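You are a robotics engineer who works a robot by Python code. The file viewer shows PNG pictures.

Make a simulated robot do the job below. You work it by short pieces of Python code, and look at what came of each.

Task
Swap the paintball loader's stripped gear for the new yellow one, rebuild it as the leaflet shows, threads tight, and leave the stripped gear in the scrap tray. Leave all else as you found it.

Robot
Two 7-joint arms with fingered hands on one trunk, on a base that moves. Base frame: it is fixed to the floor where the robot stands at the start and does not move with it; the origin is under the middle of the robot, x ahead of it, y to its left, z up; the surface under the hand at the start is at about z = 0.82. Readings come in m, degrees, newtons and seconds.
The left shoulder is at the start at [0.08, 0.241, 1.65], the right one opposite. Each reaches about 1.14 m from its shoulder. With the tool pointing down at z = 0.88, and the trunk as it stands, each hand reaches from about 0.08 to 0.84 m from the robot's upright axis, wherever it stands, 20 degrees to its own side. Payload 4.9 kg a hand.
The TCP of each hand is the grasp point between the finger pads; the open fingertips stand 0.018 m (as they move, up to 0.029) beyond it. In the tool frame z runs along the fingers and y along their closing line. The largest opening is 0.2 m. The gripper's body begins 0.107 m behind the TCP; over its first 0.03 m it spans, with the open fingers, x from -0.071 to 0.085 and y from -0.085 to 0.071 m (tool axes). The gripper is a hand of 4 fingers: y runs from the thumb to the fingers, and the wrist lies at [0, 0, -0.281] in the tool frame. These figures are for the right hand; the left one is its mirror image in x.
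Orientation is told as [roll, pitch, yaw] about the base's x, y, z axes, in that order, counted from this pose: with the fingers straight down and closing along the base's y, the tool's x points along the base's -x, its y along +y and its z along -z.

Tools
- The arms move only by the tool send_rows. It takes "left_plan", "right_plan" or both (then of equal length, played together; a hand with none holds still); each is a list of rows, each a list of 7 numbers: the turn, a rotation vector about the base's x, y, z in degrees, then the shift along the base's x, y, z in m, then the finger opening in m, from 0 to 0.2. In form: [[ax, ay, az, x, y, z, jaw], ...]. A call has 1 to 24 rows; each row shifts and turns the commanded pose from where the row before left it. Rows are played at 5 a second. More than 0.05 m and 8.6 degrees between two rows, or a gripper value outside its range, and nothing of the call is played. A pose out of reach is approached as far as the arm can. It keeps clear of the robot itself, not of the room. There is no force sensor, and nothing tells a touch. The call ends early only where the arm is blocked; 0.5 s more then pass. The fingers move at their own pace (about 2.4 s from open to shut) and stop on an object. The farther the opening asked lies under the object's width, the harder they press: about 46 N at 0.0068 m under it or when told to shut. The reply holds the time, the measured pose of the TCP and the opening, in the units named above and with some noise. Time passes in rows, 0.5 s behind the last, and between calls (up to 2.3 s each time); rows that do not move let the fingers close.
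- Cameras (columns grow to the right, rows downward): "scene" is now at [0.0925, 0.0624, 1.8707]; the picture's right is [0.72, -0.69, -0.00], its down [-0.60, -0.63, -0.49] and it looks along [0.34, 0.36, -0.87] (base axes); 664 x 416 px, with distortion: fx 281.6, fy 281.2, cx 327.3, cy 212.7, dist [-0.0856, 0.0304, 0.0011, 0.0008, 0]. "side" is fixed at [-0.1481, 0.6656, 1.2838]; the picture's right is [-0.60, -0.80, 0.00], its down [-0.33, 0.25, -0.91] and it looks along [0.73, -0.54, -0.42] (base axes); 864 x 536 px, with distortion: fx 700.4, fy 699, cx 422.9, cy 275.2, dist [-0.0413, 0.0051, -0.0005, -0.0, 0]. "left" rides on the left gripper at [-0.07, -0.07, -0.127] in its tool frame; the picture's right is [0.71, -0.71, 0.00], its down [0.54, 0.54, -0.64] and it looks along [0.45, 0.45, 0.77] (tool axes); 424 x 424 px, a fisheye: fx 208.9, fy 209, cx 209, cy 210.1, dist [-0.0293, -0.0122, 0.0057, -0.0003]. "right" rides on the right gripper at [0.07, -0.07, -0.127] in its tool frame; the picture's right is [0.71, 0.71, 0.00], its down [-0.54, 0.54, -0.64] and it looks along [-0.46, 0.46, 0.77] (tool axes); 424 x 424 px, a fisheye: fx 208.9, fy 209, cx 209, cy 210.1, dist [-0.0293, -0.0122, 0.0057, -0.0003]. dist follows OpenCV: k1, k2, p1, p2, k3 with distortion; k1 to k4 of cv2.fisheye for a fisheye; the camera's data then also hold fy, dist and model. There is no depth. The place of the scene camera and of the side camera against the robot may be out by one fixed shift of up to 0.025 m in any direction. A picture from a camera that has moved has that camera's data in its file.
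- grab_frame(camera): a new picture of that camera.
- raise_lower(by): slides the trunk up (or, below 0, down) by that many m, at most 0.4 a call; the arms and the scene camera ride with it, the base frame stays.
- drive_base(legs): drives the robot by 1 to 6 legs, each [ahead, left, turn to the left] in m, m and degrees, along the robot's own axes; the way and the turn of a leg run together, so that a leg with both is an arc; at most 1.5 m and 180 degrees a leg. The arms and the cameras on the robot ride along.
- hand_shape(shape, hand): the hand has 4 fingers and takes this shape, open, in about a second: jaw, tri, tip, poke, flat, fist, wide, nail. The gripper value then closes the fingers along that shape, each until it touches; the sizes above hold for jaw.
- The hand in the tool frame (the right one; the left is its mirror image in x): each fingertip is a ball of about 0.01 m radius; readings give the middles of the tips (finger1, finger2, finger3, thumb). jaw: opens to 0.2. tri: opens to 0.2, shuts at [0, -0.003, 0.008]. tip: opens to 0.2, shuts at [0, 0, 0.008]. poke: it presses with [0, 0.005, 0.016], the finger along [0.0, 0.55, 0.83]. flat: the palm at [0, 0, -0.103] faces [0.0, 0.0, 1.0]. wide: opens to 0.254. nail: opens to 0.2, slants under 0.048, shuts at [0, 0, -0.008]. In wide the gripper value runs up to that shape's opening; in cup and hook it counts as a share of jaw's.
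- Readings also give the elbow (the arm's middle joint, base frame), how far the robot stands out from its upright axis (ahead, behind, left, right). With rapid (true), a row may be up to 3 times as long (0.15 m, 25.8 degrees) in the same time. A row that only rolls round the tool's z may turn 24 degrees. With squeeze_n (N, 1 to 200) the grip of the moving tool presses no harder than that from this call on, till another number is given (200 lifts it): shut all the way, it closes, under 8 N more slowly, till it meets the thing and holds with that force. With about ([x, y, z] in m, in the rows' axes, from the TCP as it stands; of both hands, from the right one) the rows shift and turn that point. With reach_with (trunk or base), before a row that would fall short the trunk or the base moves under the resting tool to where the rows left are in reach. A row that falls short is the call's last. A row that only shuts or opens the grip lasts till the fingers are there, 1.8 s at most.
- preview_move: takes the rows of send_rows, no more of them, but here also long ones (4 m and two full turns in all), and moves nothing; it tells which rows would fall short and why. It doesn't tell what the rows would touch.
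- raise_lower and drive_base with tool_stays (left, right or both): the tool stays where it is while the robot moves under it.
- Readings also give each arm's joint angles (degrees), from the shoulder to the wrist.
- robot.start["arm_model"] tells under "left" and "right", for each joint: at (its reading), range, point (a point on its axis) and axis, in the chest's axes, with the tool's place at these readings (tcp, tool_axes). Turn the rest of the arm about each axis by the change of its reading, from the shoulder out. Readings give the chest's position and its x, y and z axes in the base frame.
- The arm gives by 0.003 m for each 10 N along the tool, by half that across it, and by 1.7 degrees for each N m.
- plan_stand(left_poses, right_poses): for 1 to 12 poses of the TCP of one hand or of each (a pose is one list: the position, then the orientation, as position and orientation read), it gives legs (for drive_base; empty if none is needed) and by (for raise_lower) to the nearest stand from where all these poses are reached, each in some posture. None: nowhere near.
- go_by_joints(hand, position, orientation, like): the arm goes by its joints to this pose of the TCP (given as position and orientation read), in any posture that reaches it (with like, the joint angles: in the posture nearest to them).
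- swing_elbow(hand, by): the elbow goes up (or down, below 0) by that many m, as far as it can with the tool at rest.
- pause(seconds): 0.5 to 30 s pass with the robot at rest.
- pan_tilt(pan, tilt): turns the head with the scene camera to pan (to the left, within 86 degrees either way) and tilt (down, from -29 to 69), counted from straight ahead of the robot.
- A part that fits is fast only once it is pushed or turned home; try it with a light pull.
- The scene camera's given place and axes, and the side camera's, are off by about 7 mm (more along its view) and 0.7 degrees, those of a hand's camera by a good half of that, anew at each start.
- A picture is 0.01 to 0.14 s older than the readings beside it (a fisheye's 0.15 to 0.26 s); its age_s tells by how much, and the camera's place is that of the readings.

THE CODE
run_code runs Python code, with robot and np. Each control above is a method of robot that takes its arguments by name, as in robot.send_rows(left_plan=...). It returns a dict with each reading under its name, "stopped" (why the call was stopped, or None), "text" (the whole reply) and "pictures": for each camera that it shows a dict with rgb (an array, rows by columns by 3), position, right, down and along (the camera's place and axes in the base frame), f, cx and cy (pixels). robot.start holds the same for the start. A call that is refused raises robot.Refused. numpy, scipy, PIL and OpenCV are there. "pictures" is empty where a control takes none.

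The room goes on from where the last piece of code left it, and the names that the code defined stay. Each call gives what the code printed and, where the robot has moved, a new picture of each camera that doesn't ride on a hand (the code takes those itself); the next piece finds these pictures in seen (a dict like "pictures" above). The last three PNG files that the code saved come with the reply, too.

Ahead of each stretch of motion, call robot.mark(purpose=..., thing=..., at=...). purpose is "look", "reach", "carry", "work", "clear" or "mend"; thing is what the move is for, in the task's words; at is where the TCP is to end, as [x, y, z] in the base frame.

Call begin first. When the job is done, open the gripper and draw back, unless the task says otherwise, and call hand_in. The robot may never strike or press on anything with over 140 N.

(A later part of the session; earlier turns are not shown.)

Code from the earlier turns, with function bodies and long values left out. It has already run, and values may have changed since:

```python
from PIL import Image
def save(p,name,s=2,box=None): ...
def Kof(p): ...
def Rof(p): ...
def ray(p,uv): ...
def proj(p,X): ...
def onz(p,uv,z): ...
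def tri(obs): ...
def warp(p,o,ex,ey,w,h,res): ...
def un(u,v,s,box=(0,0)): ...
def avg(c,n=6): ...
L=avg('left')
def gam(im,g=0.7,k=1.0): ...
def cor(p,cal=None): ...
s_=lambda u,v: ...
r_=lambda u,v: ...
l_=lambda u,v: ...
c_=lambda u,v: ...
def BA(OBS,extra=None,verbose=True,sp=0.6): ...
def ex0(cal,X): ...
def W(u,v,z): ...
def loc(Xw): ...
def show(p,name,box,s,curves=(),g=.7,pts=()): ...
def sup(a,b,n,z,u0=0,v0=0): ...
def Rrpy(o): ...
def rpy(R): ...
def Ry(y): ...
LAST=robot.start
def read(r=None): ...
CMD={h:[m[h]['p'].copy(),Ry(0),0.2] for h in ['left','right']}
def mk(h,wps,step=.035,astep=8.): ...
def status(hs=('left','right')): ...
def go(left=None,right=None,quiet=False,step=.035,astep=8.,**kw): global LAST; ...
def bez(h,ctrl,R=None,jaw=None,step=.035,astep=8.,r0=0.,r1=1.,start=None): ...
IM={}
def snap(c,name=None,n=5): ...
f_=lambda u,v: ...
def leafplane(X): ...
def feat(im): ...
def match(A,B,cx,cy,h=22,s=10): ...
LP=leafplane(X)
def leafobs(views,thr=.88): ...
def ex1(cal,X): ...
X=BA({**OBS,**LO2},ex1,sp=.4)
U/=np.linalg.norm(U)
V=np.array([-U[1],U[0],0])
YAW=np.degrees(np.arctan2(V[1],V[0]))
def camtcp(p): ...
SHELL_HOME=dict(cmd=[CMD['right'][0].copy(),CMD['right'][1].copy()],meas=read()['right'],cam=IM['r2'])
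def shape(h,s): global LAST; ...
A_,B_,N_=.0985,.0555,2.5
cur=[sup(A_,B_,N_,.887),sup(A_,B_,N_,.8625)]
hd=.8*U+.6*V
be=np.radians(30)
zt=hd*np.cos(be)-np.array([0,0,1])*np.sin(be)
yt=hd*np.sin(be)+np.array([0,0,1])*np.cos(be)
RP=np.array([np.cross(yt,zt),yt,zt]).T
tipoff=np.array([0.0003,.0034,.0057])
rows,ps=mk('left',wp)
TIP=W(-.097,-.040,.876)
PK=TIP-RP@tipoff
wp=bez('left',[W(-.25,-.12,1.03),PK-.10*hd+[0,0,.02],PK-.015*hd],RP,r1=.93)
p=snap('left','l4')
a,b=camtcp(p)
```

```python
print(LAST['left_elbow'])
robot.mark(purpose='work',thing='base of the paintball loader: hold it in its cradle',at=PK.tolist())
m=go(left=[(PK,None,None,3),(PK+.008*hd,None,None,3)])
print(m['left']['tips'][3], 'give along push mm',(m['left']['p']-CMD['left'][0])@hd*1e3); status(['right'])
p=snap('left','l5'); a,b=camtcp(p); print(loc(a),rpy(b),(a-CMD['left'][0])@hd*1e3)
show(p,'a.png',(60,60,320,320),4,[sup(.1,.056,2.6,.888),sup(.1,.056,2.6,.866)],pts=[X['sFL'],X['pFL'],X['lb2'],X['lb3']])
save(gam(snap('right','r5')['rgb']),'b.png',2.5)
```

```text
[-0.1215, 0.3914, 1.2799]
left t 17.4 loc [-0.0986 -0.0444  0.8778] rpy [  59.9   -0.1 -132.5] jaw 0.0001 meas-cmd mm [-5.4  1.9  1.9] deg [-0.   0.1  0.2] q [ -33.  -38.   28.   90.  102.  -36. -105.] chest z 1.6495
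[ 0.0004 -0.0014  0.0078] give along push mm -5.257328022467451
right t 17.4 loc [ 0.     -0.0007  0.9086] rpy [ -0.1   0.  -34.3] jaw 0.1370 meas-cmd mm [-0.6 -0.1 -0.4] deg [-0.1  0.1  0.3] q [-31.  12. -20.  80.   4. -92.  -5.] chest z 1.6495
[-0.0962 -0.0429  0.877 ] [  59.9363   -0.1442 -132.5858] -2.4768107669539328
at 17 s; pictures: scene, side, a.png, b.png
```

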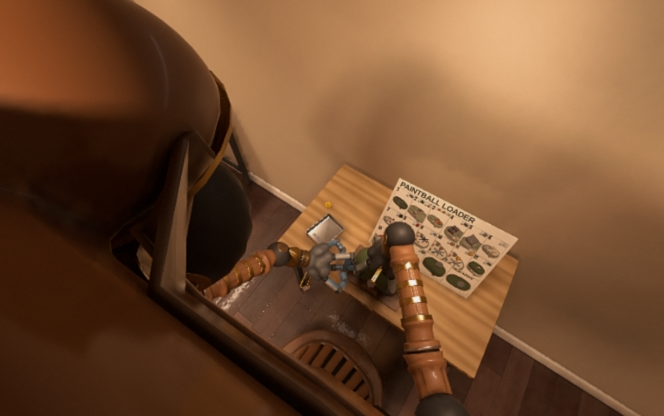

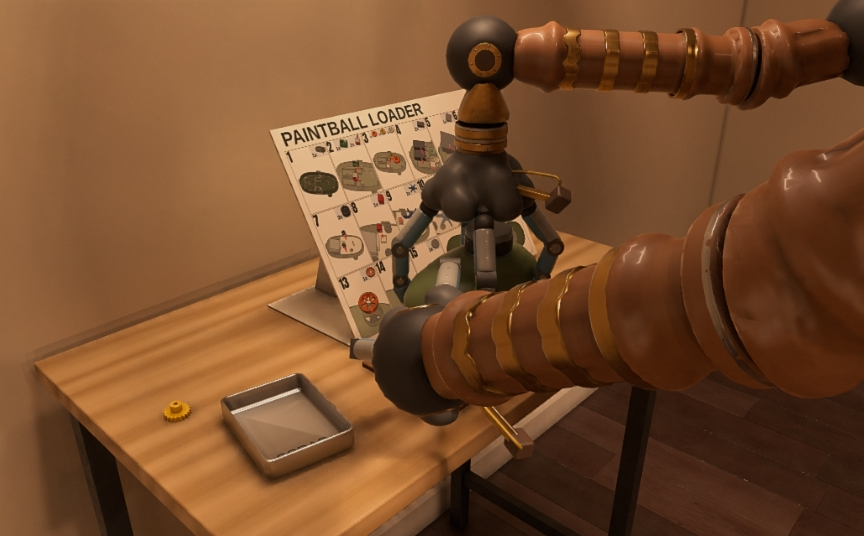

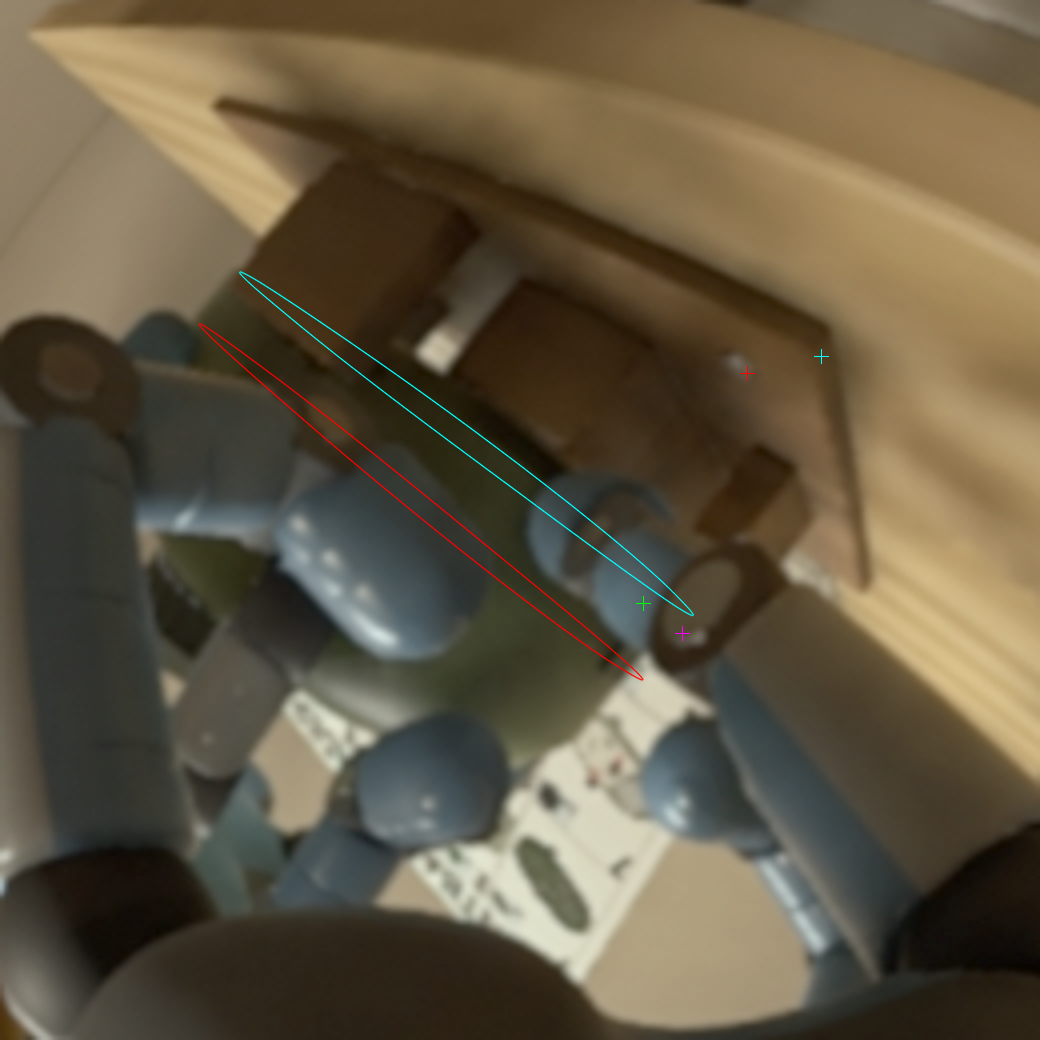

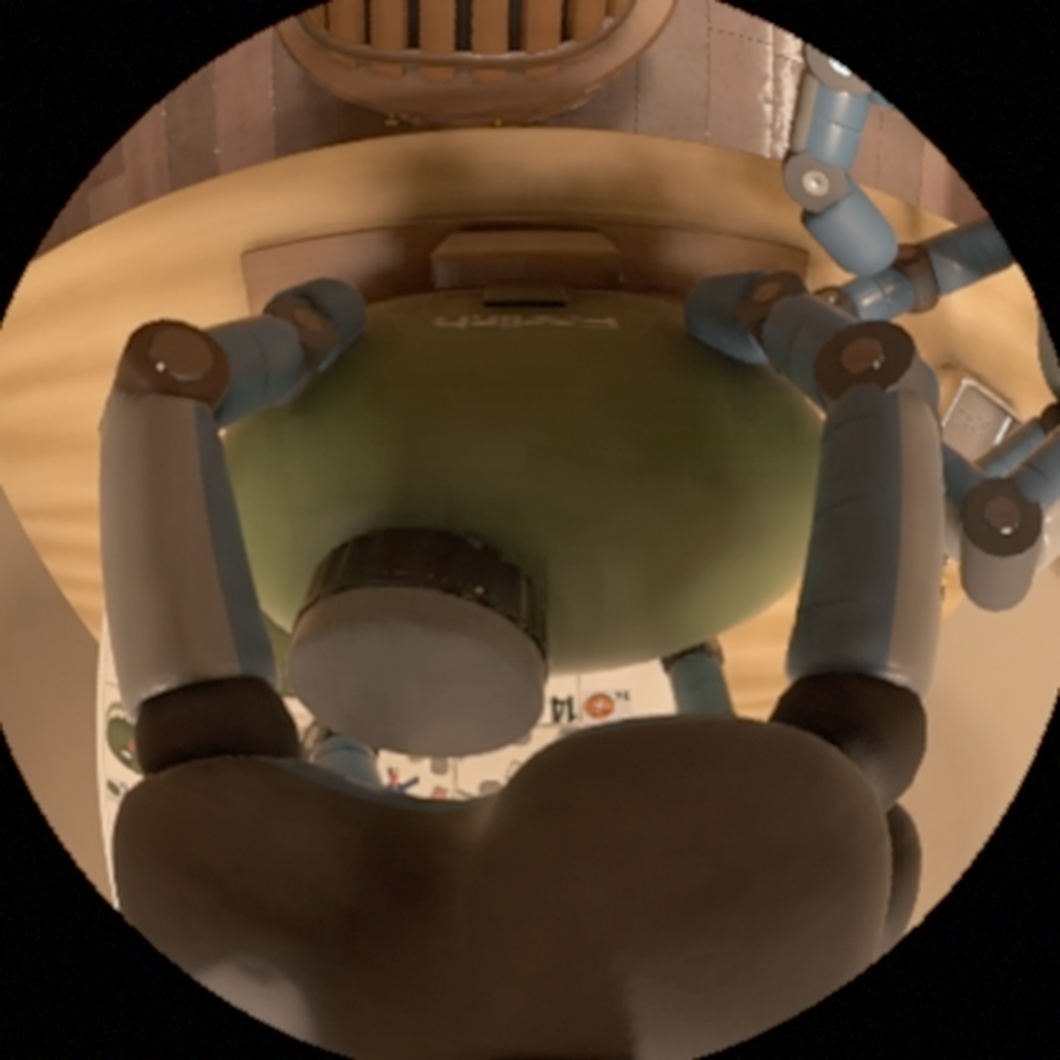

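```python
m=go(left=[(PK+.012*hd+[0,0,.001],None,None,2)])
print(m['left']['tips'][3], 'give along push mm',(m['left']['p']-CMD['left'][0])@hd*1e3)
robot.mark(purpose='work',thing='top shell: pull it off its snaps',at=(CMD['right'][0]+[0,0,.010]).tolist())
m=go(right=[(CMD['right'][0]+[0,0,.010],None,None,5)]); status(['left']); print(m['left']['tips'][3],m['right']['tips'])
p=snap('left','l6')
show(p,'a.png',(60,60,320,320),4,[sup(.1,.056,2.6,.888),sup(.1,.056,2.6,.866)],g=.55)
save(gam(snap('right','r6')['rgb']),'b.png',2.5)
```

```text
left t 18.2 loc [-0.0973 -0.0428  0.8789] rpy [  59.7   -0.1 -132.5] jaw 0.0001 meas-cmd mm [-6.6  3.7  2. ] deg [0.1 0.3 0.2] q [ -34.  -38.   28.   91.  101.  -36. -104.] chest z 1.6486
[-0.0002 -0.0013  0.0089] give along push mm -7.324041973336252
right t 19.4 loc [ 0.0016 -0.0018  0.9181] rpy [ -0.1   0.  -34.6] jaw 0.1324 meas-cmd mm [-1.4 -1.9 -0.9] deg [-0.1  0.1 -0. ] q [-31.  12. -20.  82.   4. -93.  -5.] chest z 1.6487
left t 19.4 loc [-0.0981 -0.0424  0.8786] rpy [  59.7    0.  -132.4] jaw 0.0001 meas-cmd mm [-6.3  4.5  1.7] deg [0.2 0.2 0.3] q [ -33.  -38.   28.   91.  102.  -36. -105.] chest z 1.6487
[-0.0003 -0.0002  0.0077] [[ 0.0747 -0.001   0.0081]
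 [-0.0009  0.0775  0.0082]
 [-0.0776  0.0005  0.0082]
 [ 0.0002 -0.0761  0.0075]]
at 19 s; pictures: scene, side, a.png, b.png
```

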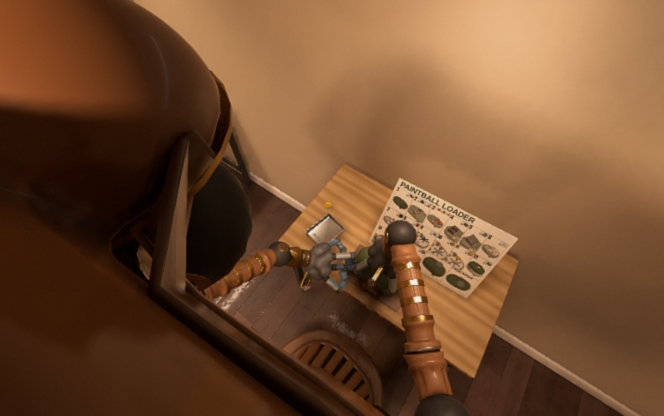

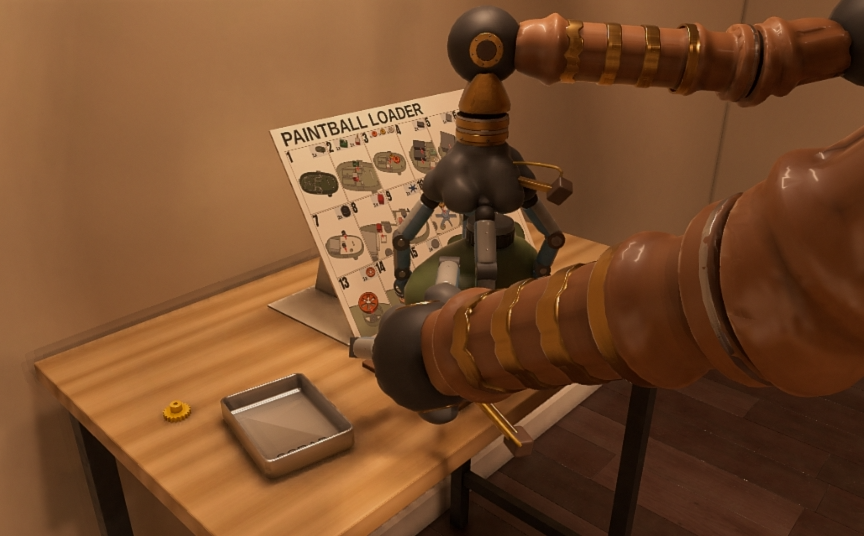

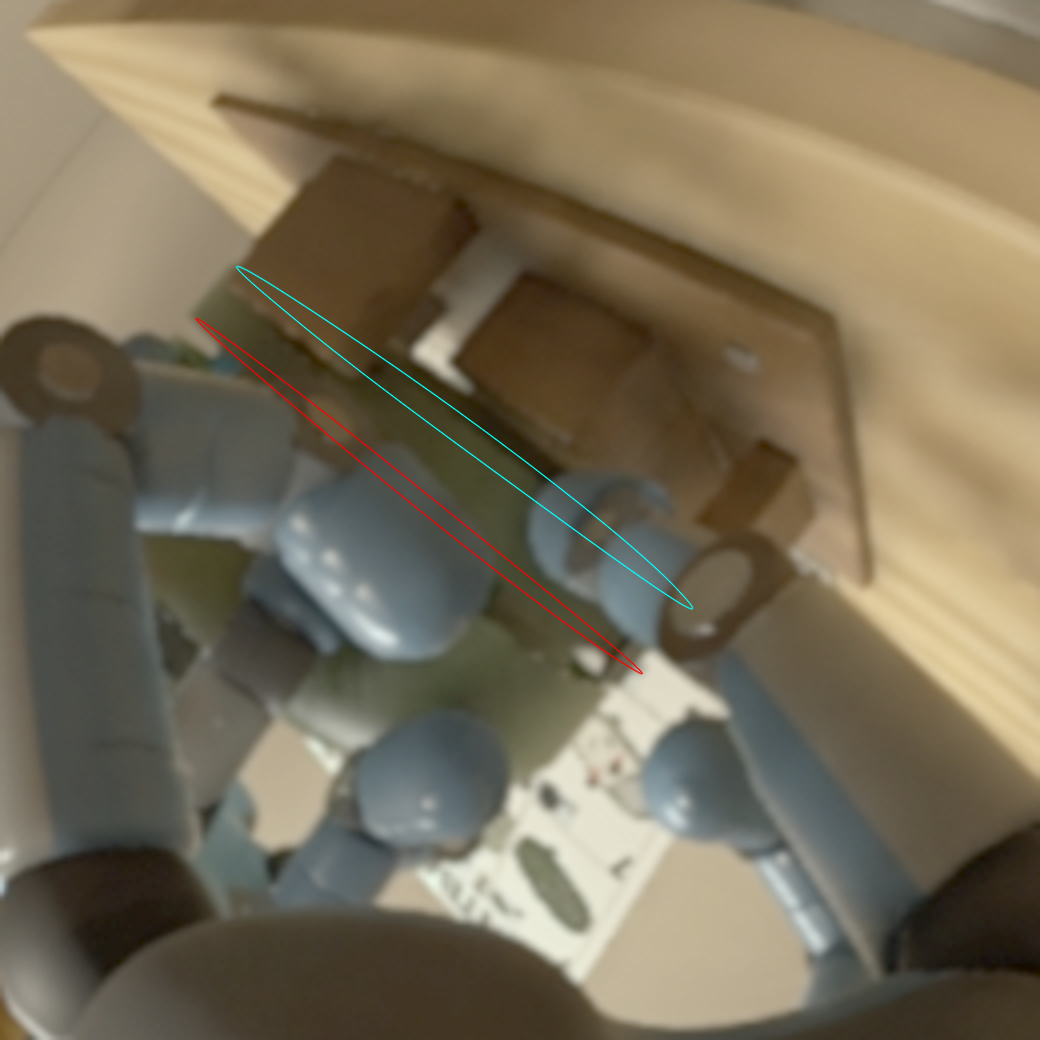

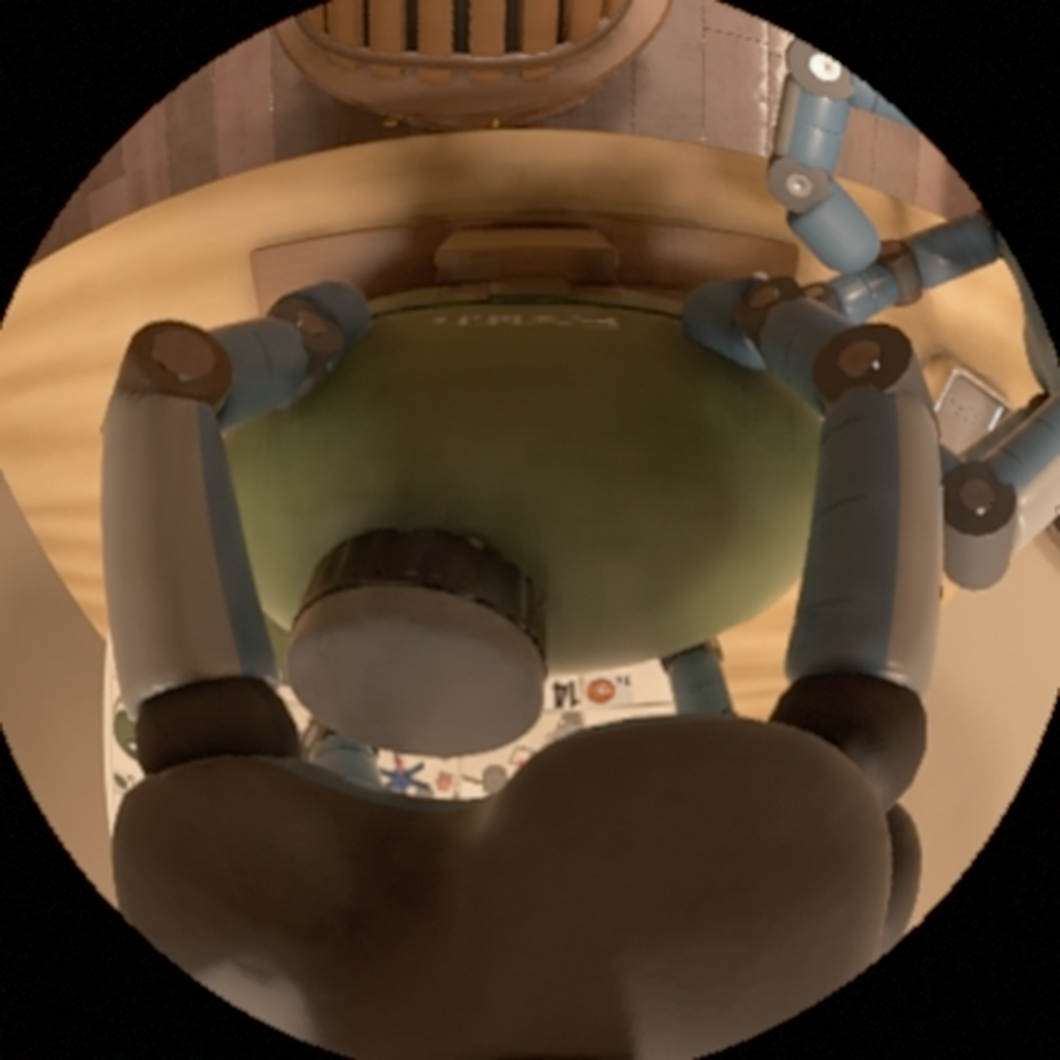

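```python
robot.mark(purpose='carry',thing='top shell',at=W(.32,-.015,.843).tolist())
pl=CMD['left'][0]
m=go(left=[(pl-.003*hd+[0,0,-.003],None,None,2),(PK-.008*hd+[0,0,-.002],None,None,2),(PK-.06*hd+[0,0,.01],None,None,3)],
     right=[(CMD['right'][0]+[0,0,.01],None,None,3),(CMD['right'][0]+[0,0,.065],None,None,4)])
print(m['right']['tips'])
p=snap('left','l7'); save(gam(p['rgb'],.6),'a.png',4,(40,40,320,320)); save(gam(snap('right','r7')['rgb']),'b.png',2.5)
```

```text
left t 21.3 loc [-0.1493 -0.083   0.8858] rpy [  60.1    0.  -132.7] jaw 0.0001 meas-cmd mm [-2.5 -1.3 -0.1] deg [-0.1 -0.1 -0. ] q [ -30.  -42.   30.   91.  106.  -42. -111.] chest z 1.6493
right t 21.3 loc [ 0.0024 -0.0008  0.9843] rpy [  0.1   0.  -34.6] jaw 0.1323 meas-cmd mm [-0.3 -2.5  0.3] deg [ 0.1 -0.1 -0. ] q [ -31.   12.  -20.   91.    4. -102.   -5.] chest z 1.6493
[[ 0.0747 -0.001   0.0081]
 [-0.0009  0.0775  0.0082]
 [-0.0776  0.0005  0.0082]
 [ 0.0002 -0.0761  0.0075]]
at 21 s; pictures: scene, side, a.png, b.png
```

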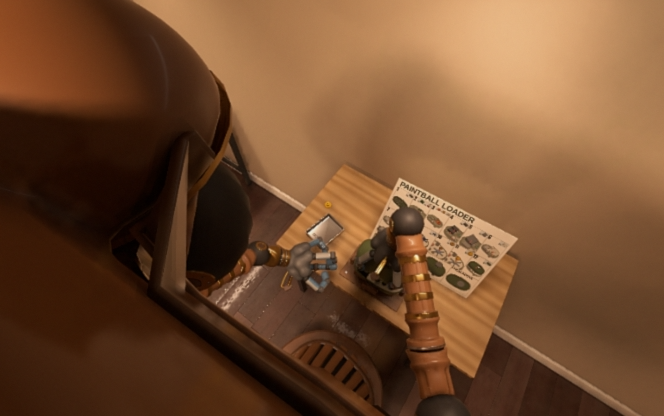

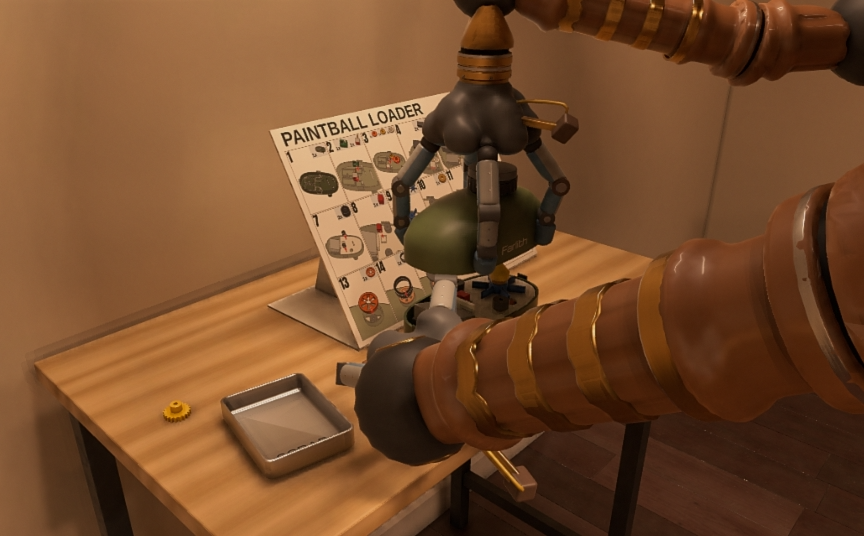

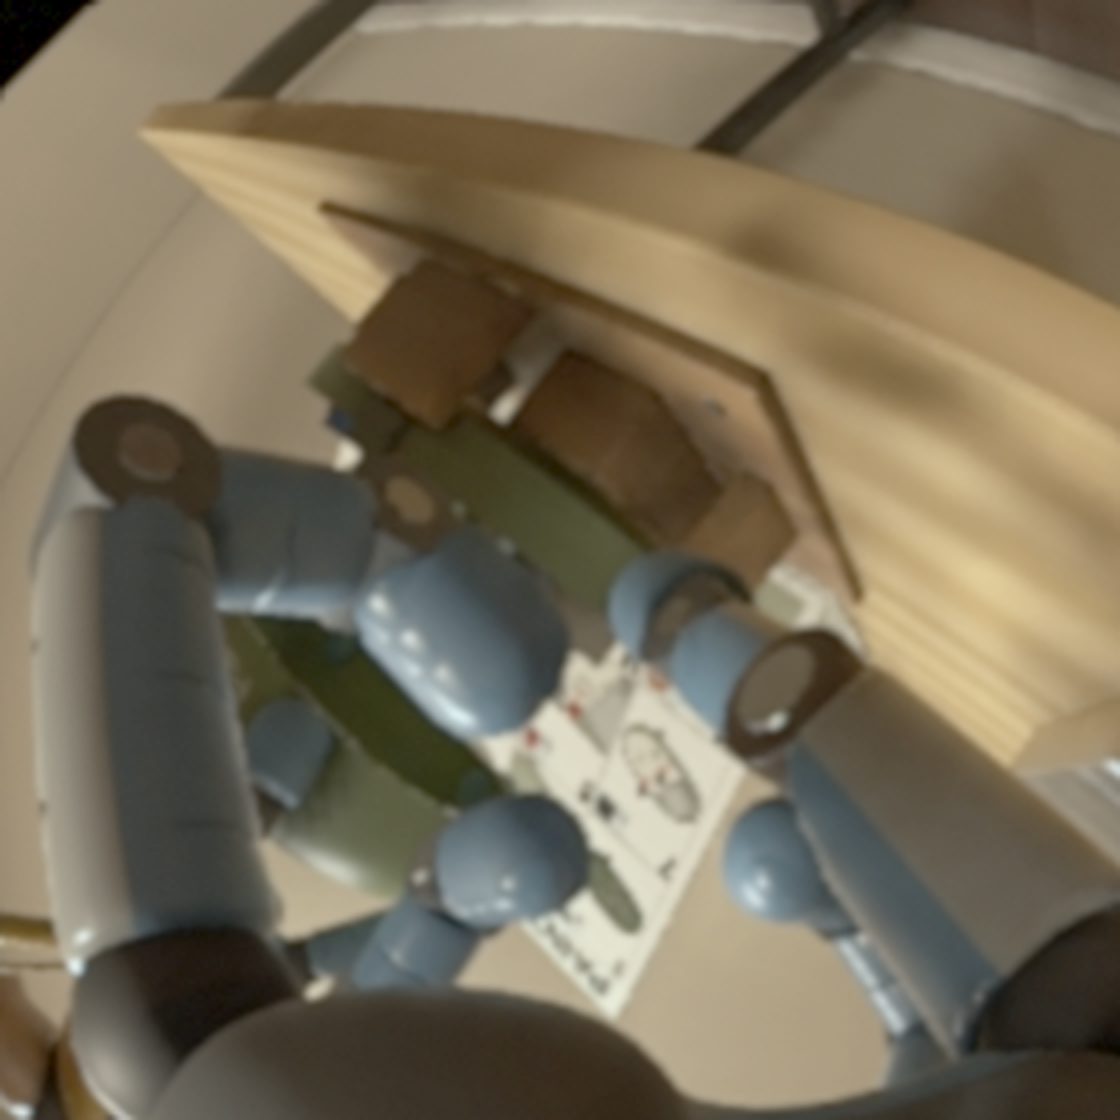

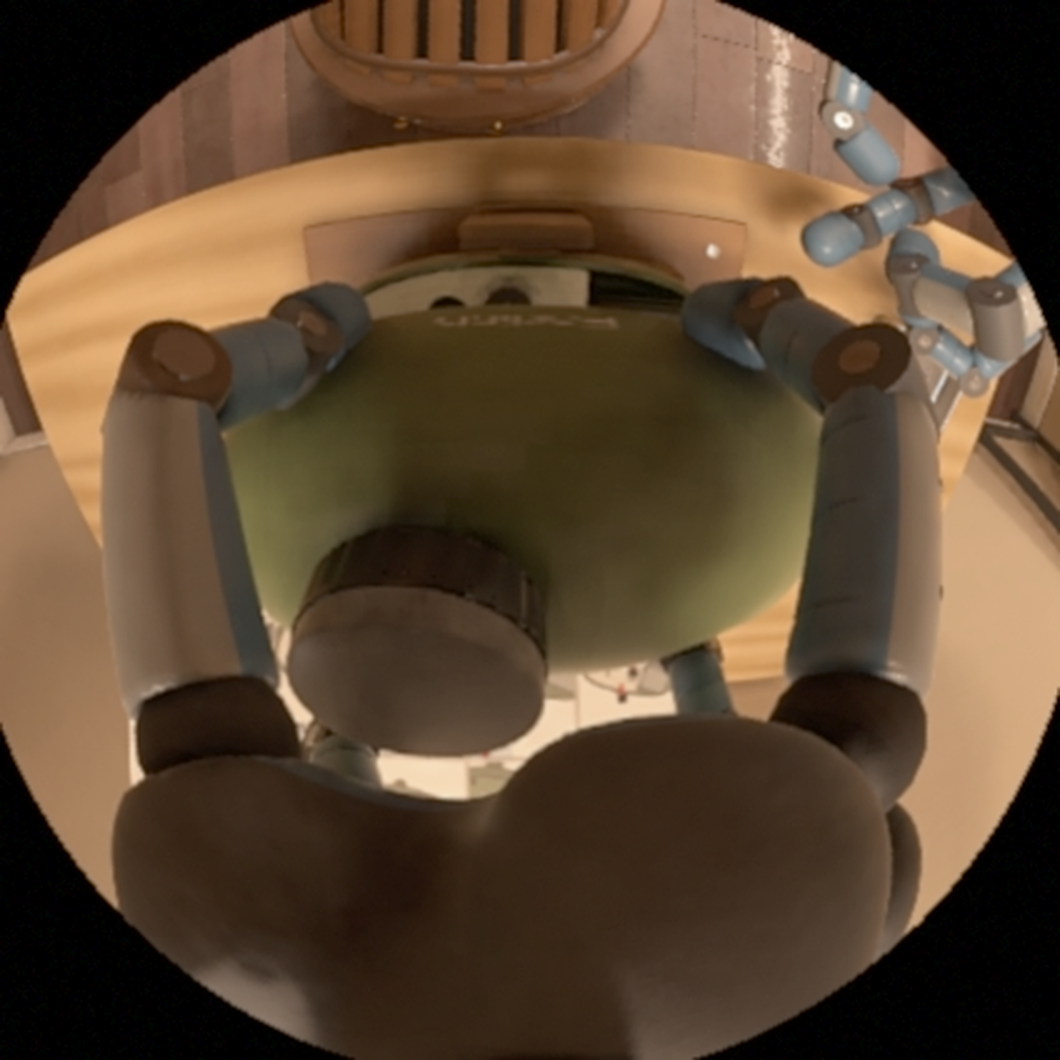

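```python
SHP=W(.32,-.015,.842)
robot.mark(purpose='carry',thing='top shell',at=SHP.tolist())
wr=bez('right',[W(.22,-.015,1.0),W(.32,-.015,.99),W(.32,-.015,.87)])+[(W(.32,-.015,.855),None,None,1),(W(.32,-.015,.846),None,None,1),(SHP,None,None,1)]
wl=[(None,None,None,2)]+bez('left',[W(-.15,-.07,.99),W(.0,0,1.01)],YAW-135,r0=.05)
print(len(wr),len(wl))
m=go(left=wl,right=wr)
print(m['right']['tips'])
p=snap('left','l8'); save(gam(p['rgb'],.7),'a.png',2.5); save(gam(snap('right','r8')['rgb']),'b.png',2); save(gam(snap('side','s8')['rgb'],.6),'c.png',4,(370,150,700,420))
```

```text
17 11
left t 26.0 loc [ 0.0005 -0.0003  1.0112] rpy [   0.3    0.  -124.7] jaw 0.0001 meas-cmd mm [-0.2 -0.5  1.2] deg [-0.2 -0.2 -0.1] q [ -45.  -10.   28.  118.    5. -108.  -16.] chest z 1.6486
right t 26.0 loc [ 0.3219 -0.0163  0.8422] rpy [  0.    0.  -34.6] jaw 0.1316 meas-cmd mm [-1.  -2.1  0.2] deg [ 0.  0. -0.] q [ -9.  -4.  -2.  89.  -0. -85. -44.] chest z 1.6486
[[ 0.0747 -0.001   0.0081]
 [-0.0009  0.0775  0.0082]
 [-0.078   0.      0.0089]
 [ 0.0002 -0.0761  0.0075]]
at 26 s; pictures: scene, side, a.png, b.png, c.png
```

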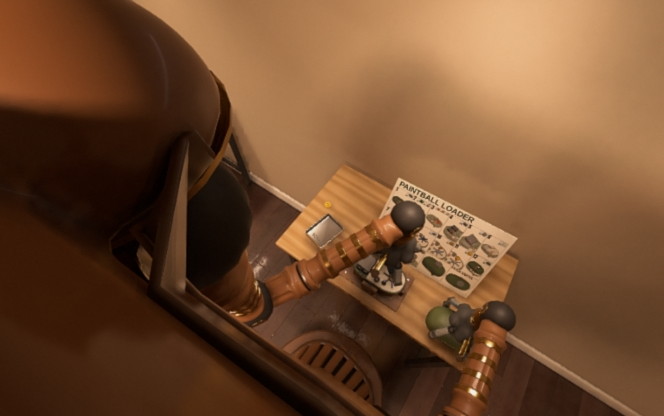

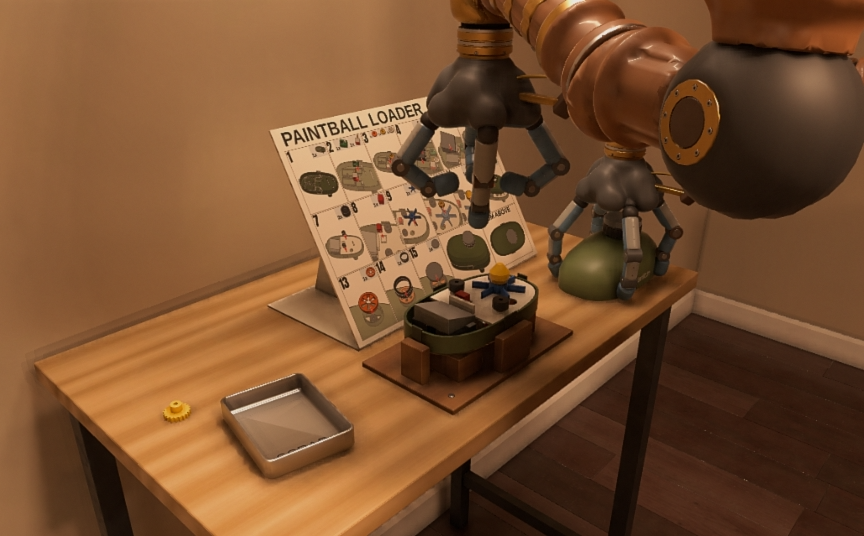

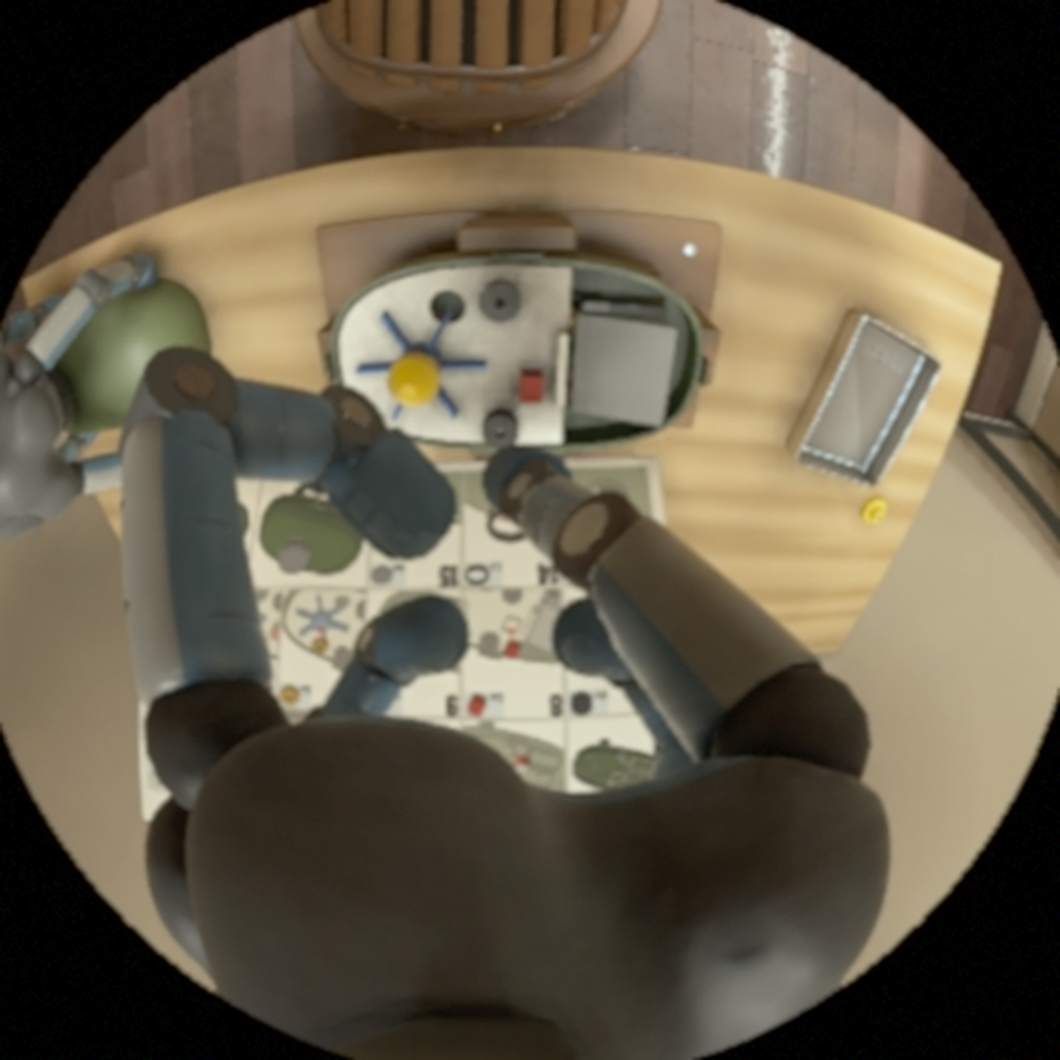

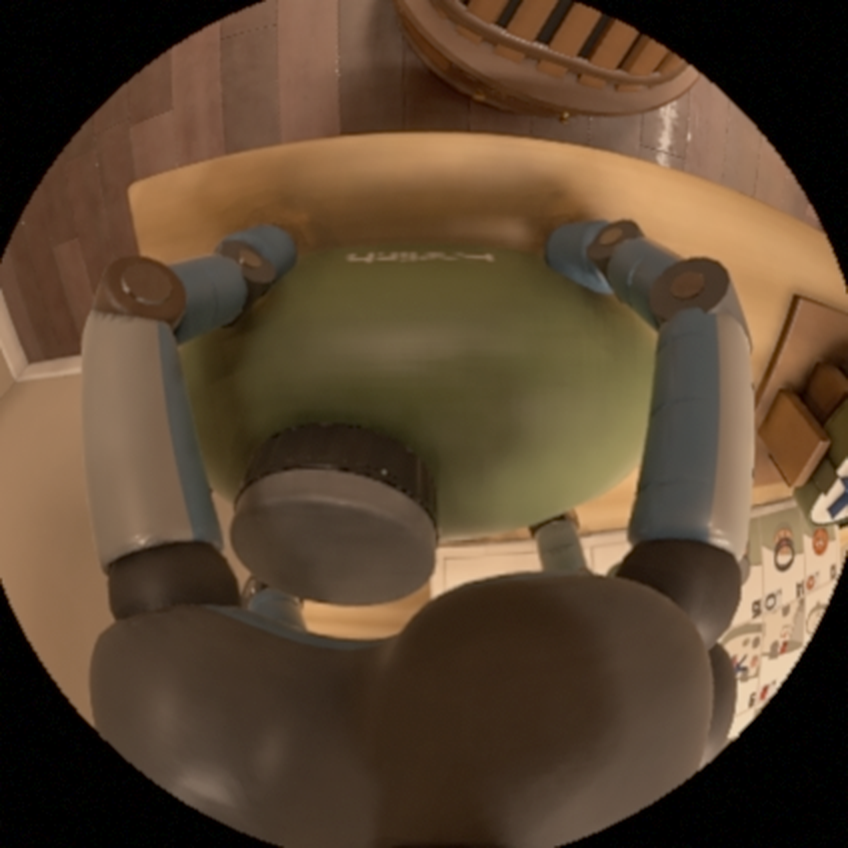

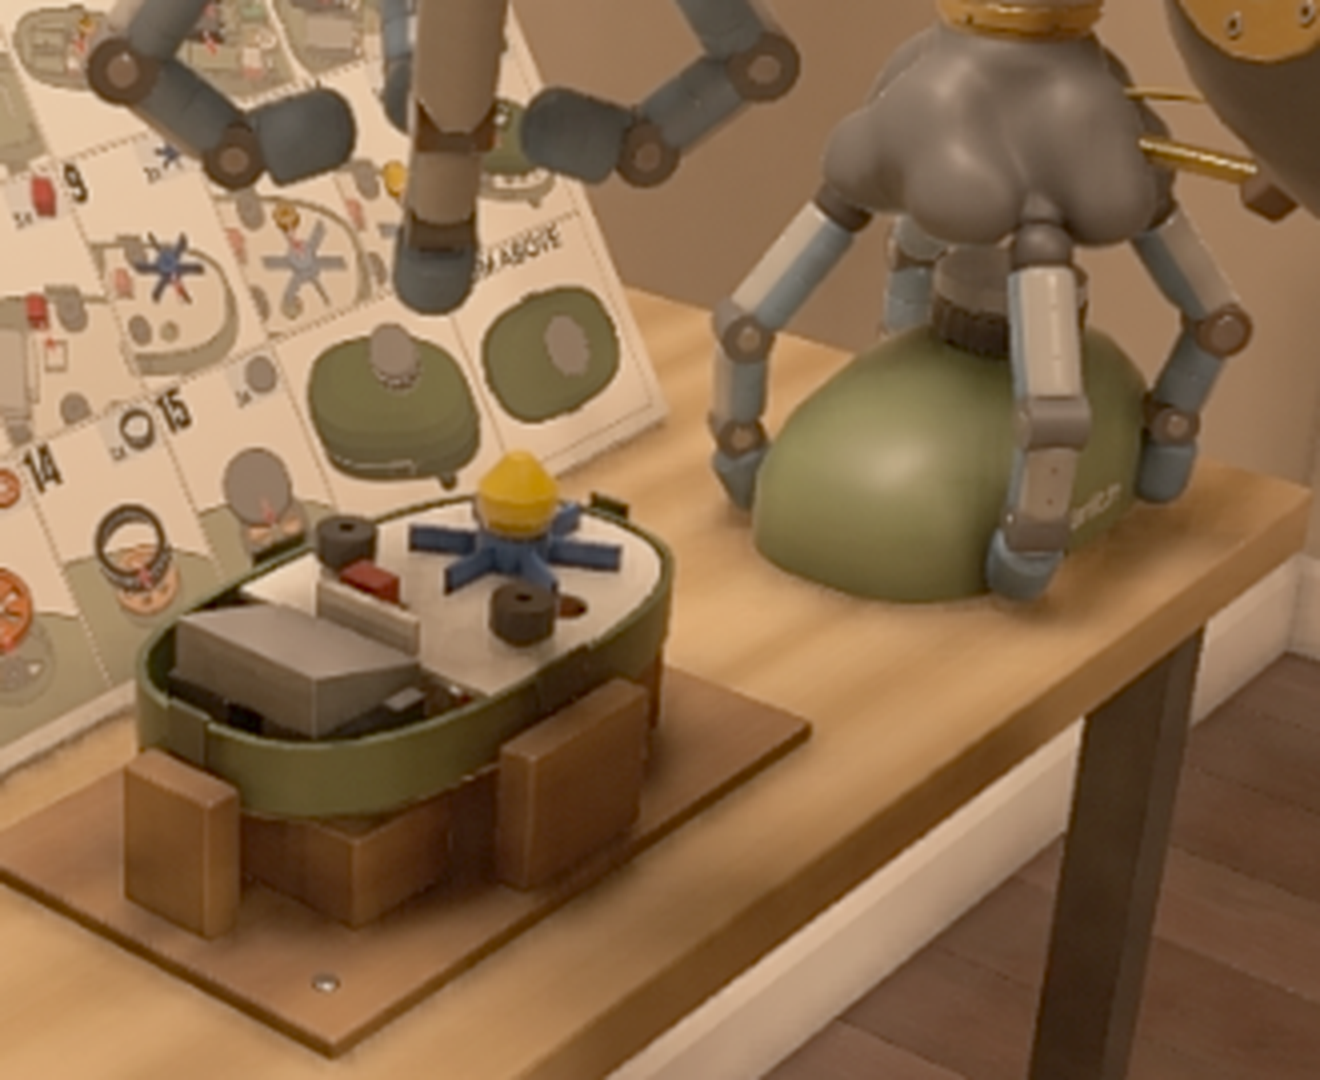

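```python
show(IM['l8'],'a.png',(120,75,295,195),8,g=.7); show(IM['s8'],'b.png',(395,250,555,360),9,g=.6)
a,b=camtcp(IM['l8']); print(loc(a),rpy(b)); a,b=camtcp(IM['r8']); print(loc(a),rpy(b))
Image.fromarray(gam(warp(cor(IM['s8']),LP[0]-.01*LP[1],LP[1],LP[2],.44,.32,.0003),.8)).save('c.png')
```

```text
[0.0014 0.0004 1.011 ] [   0.1717    0.1074 -124.6824]
[ 0.3216 -0.016   0.8435] [ -0.0957  -0.0624 -34.5216]
at 26 s; pictures: a.png, b.png, c.png
```

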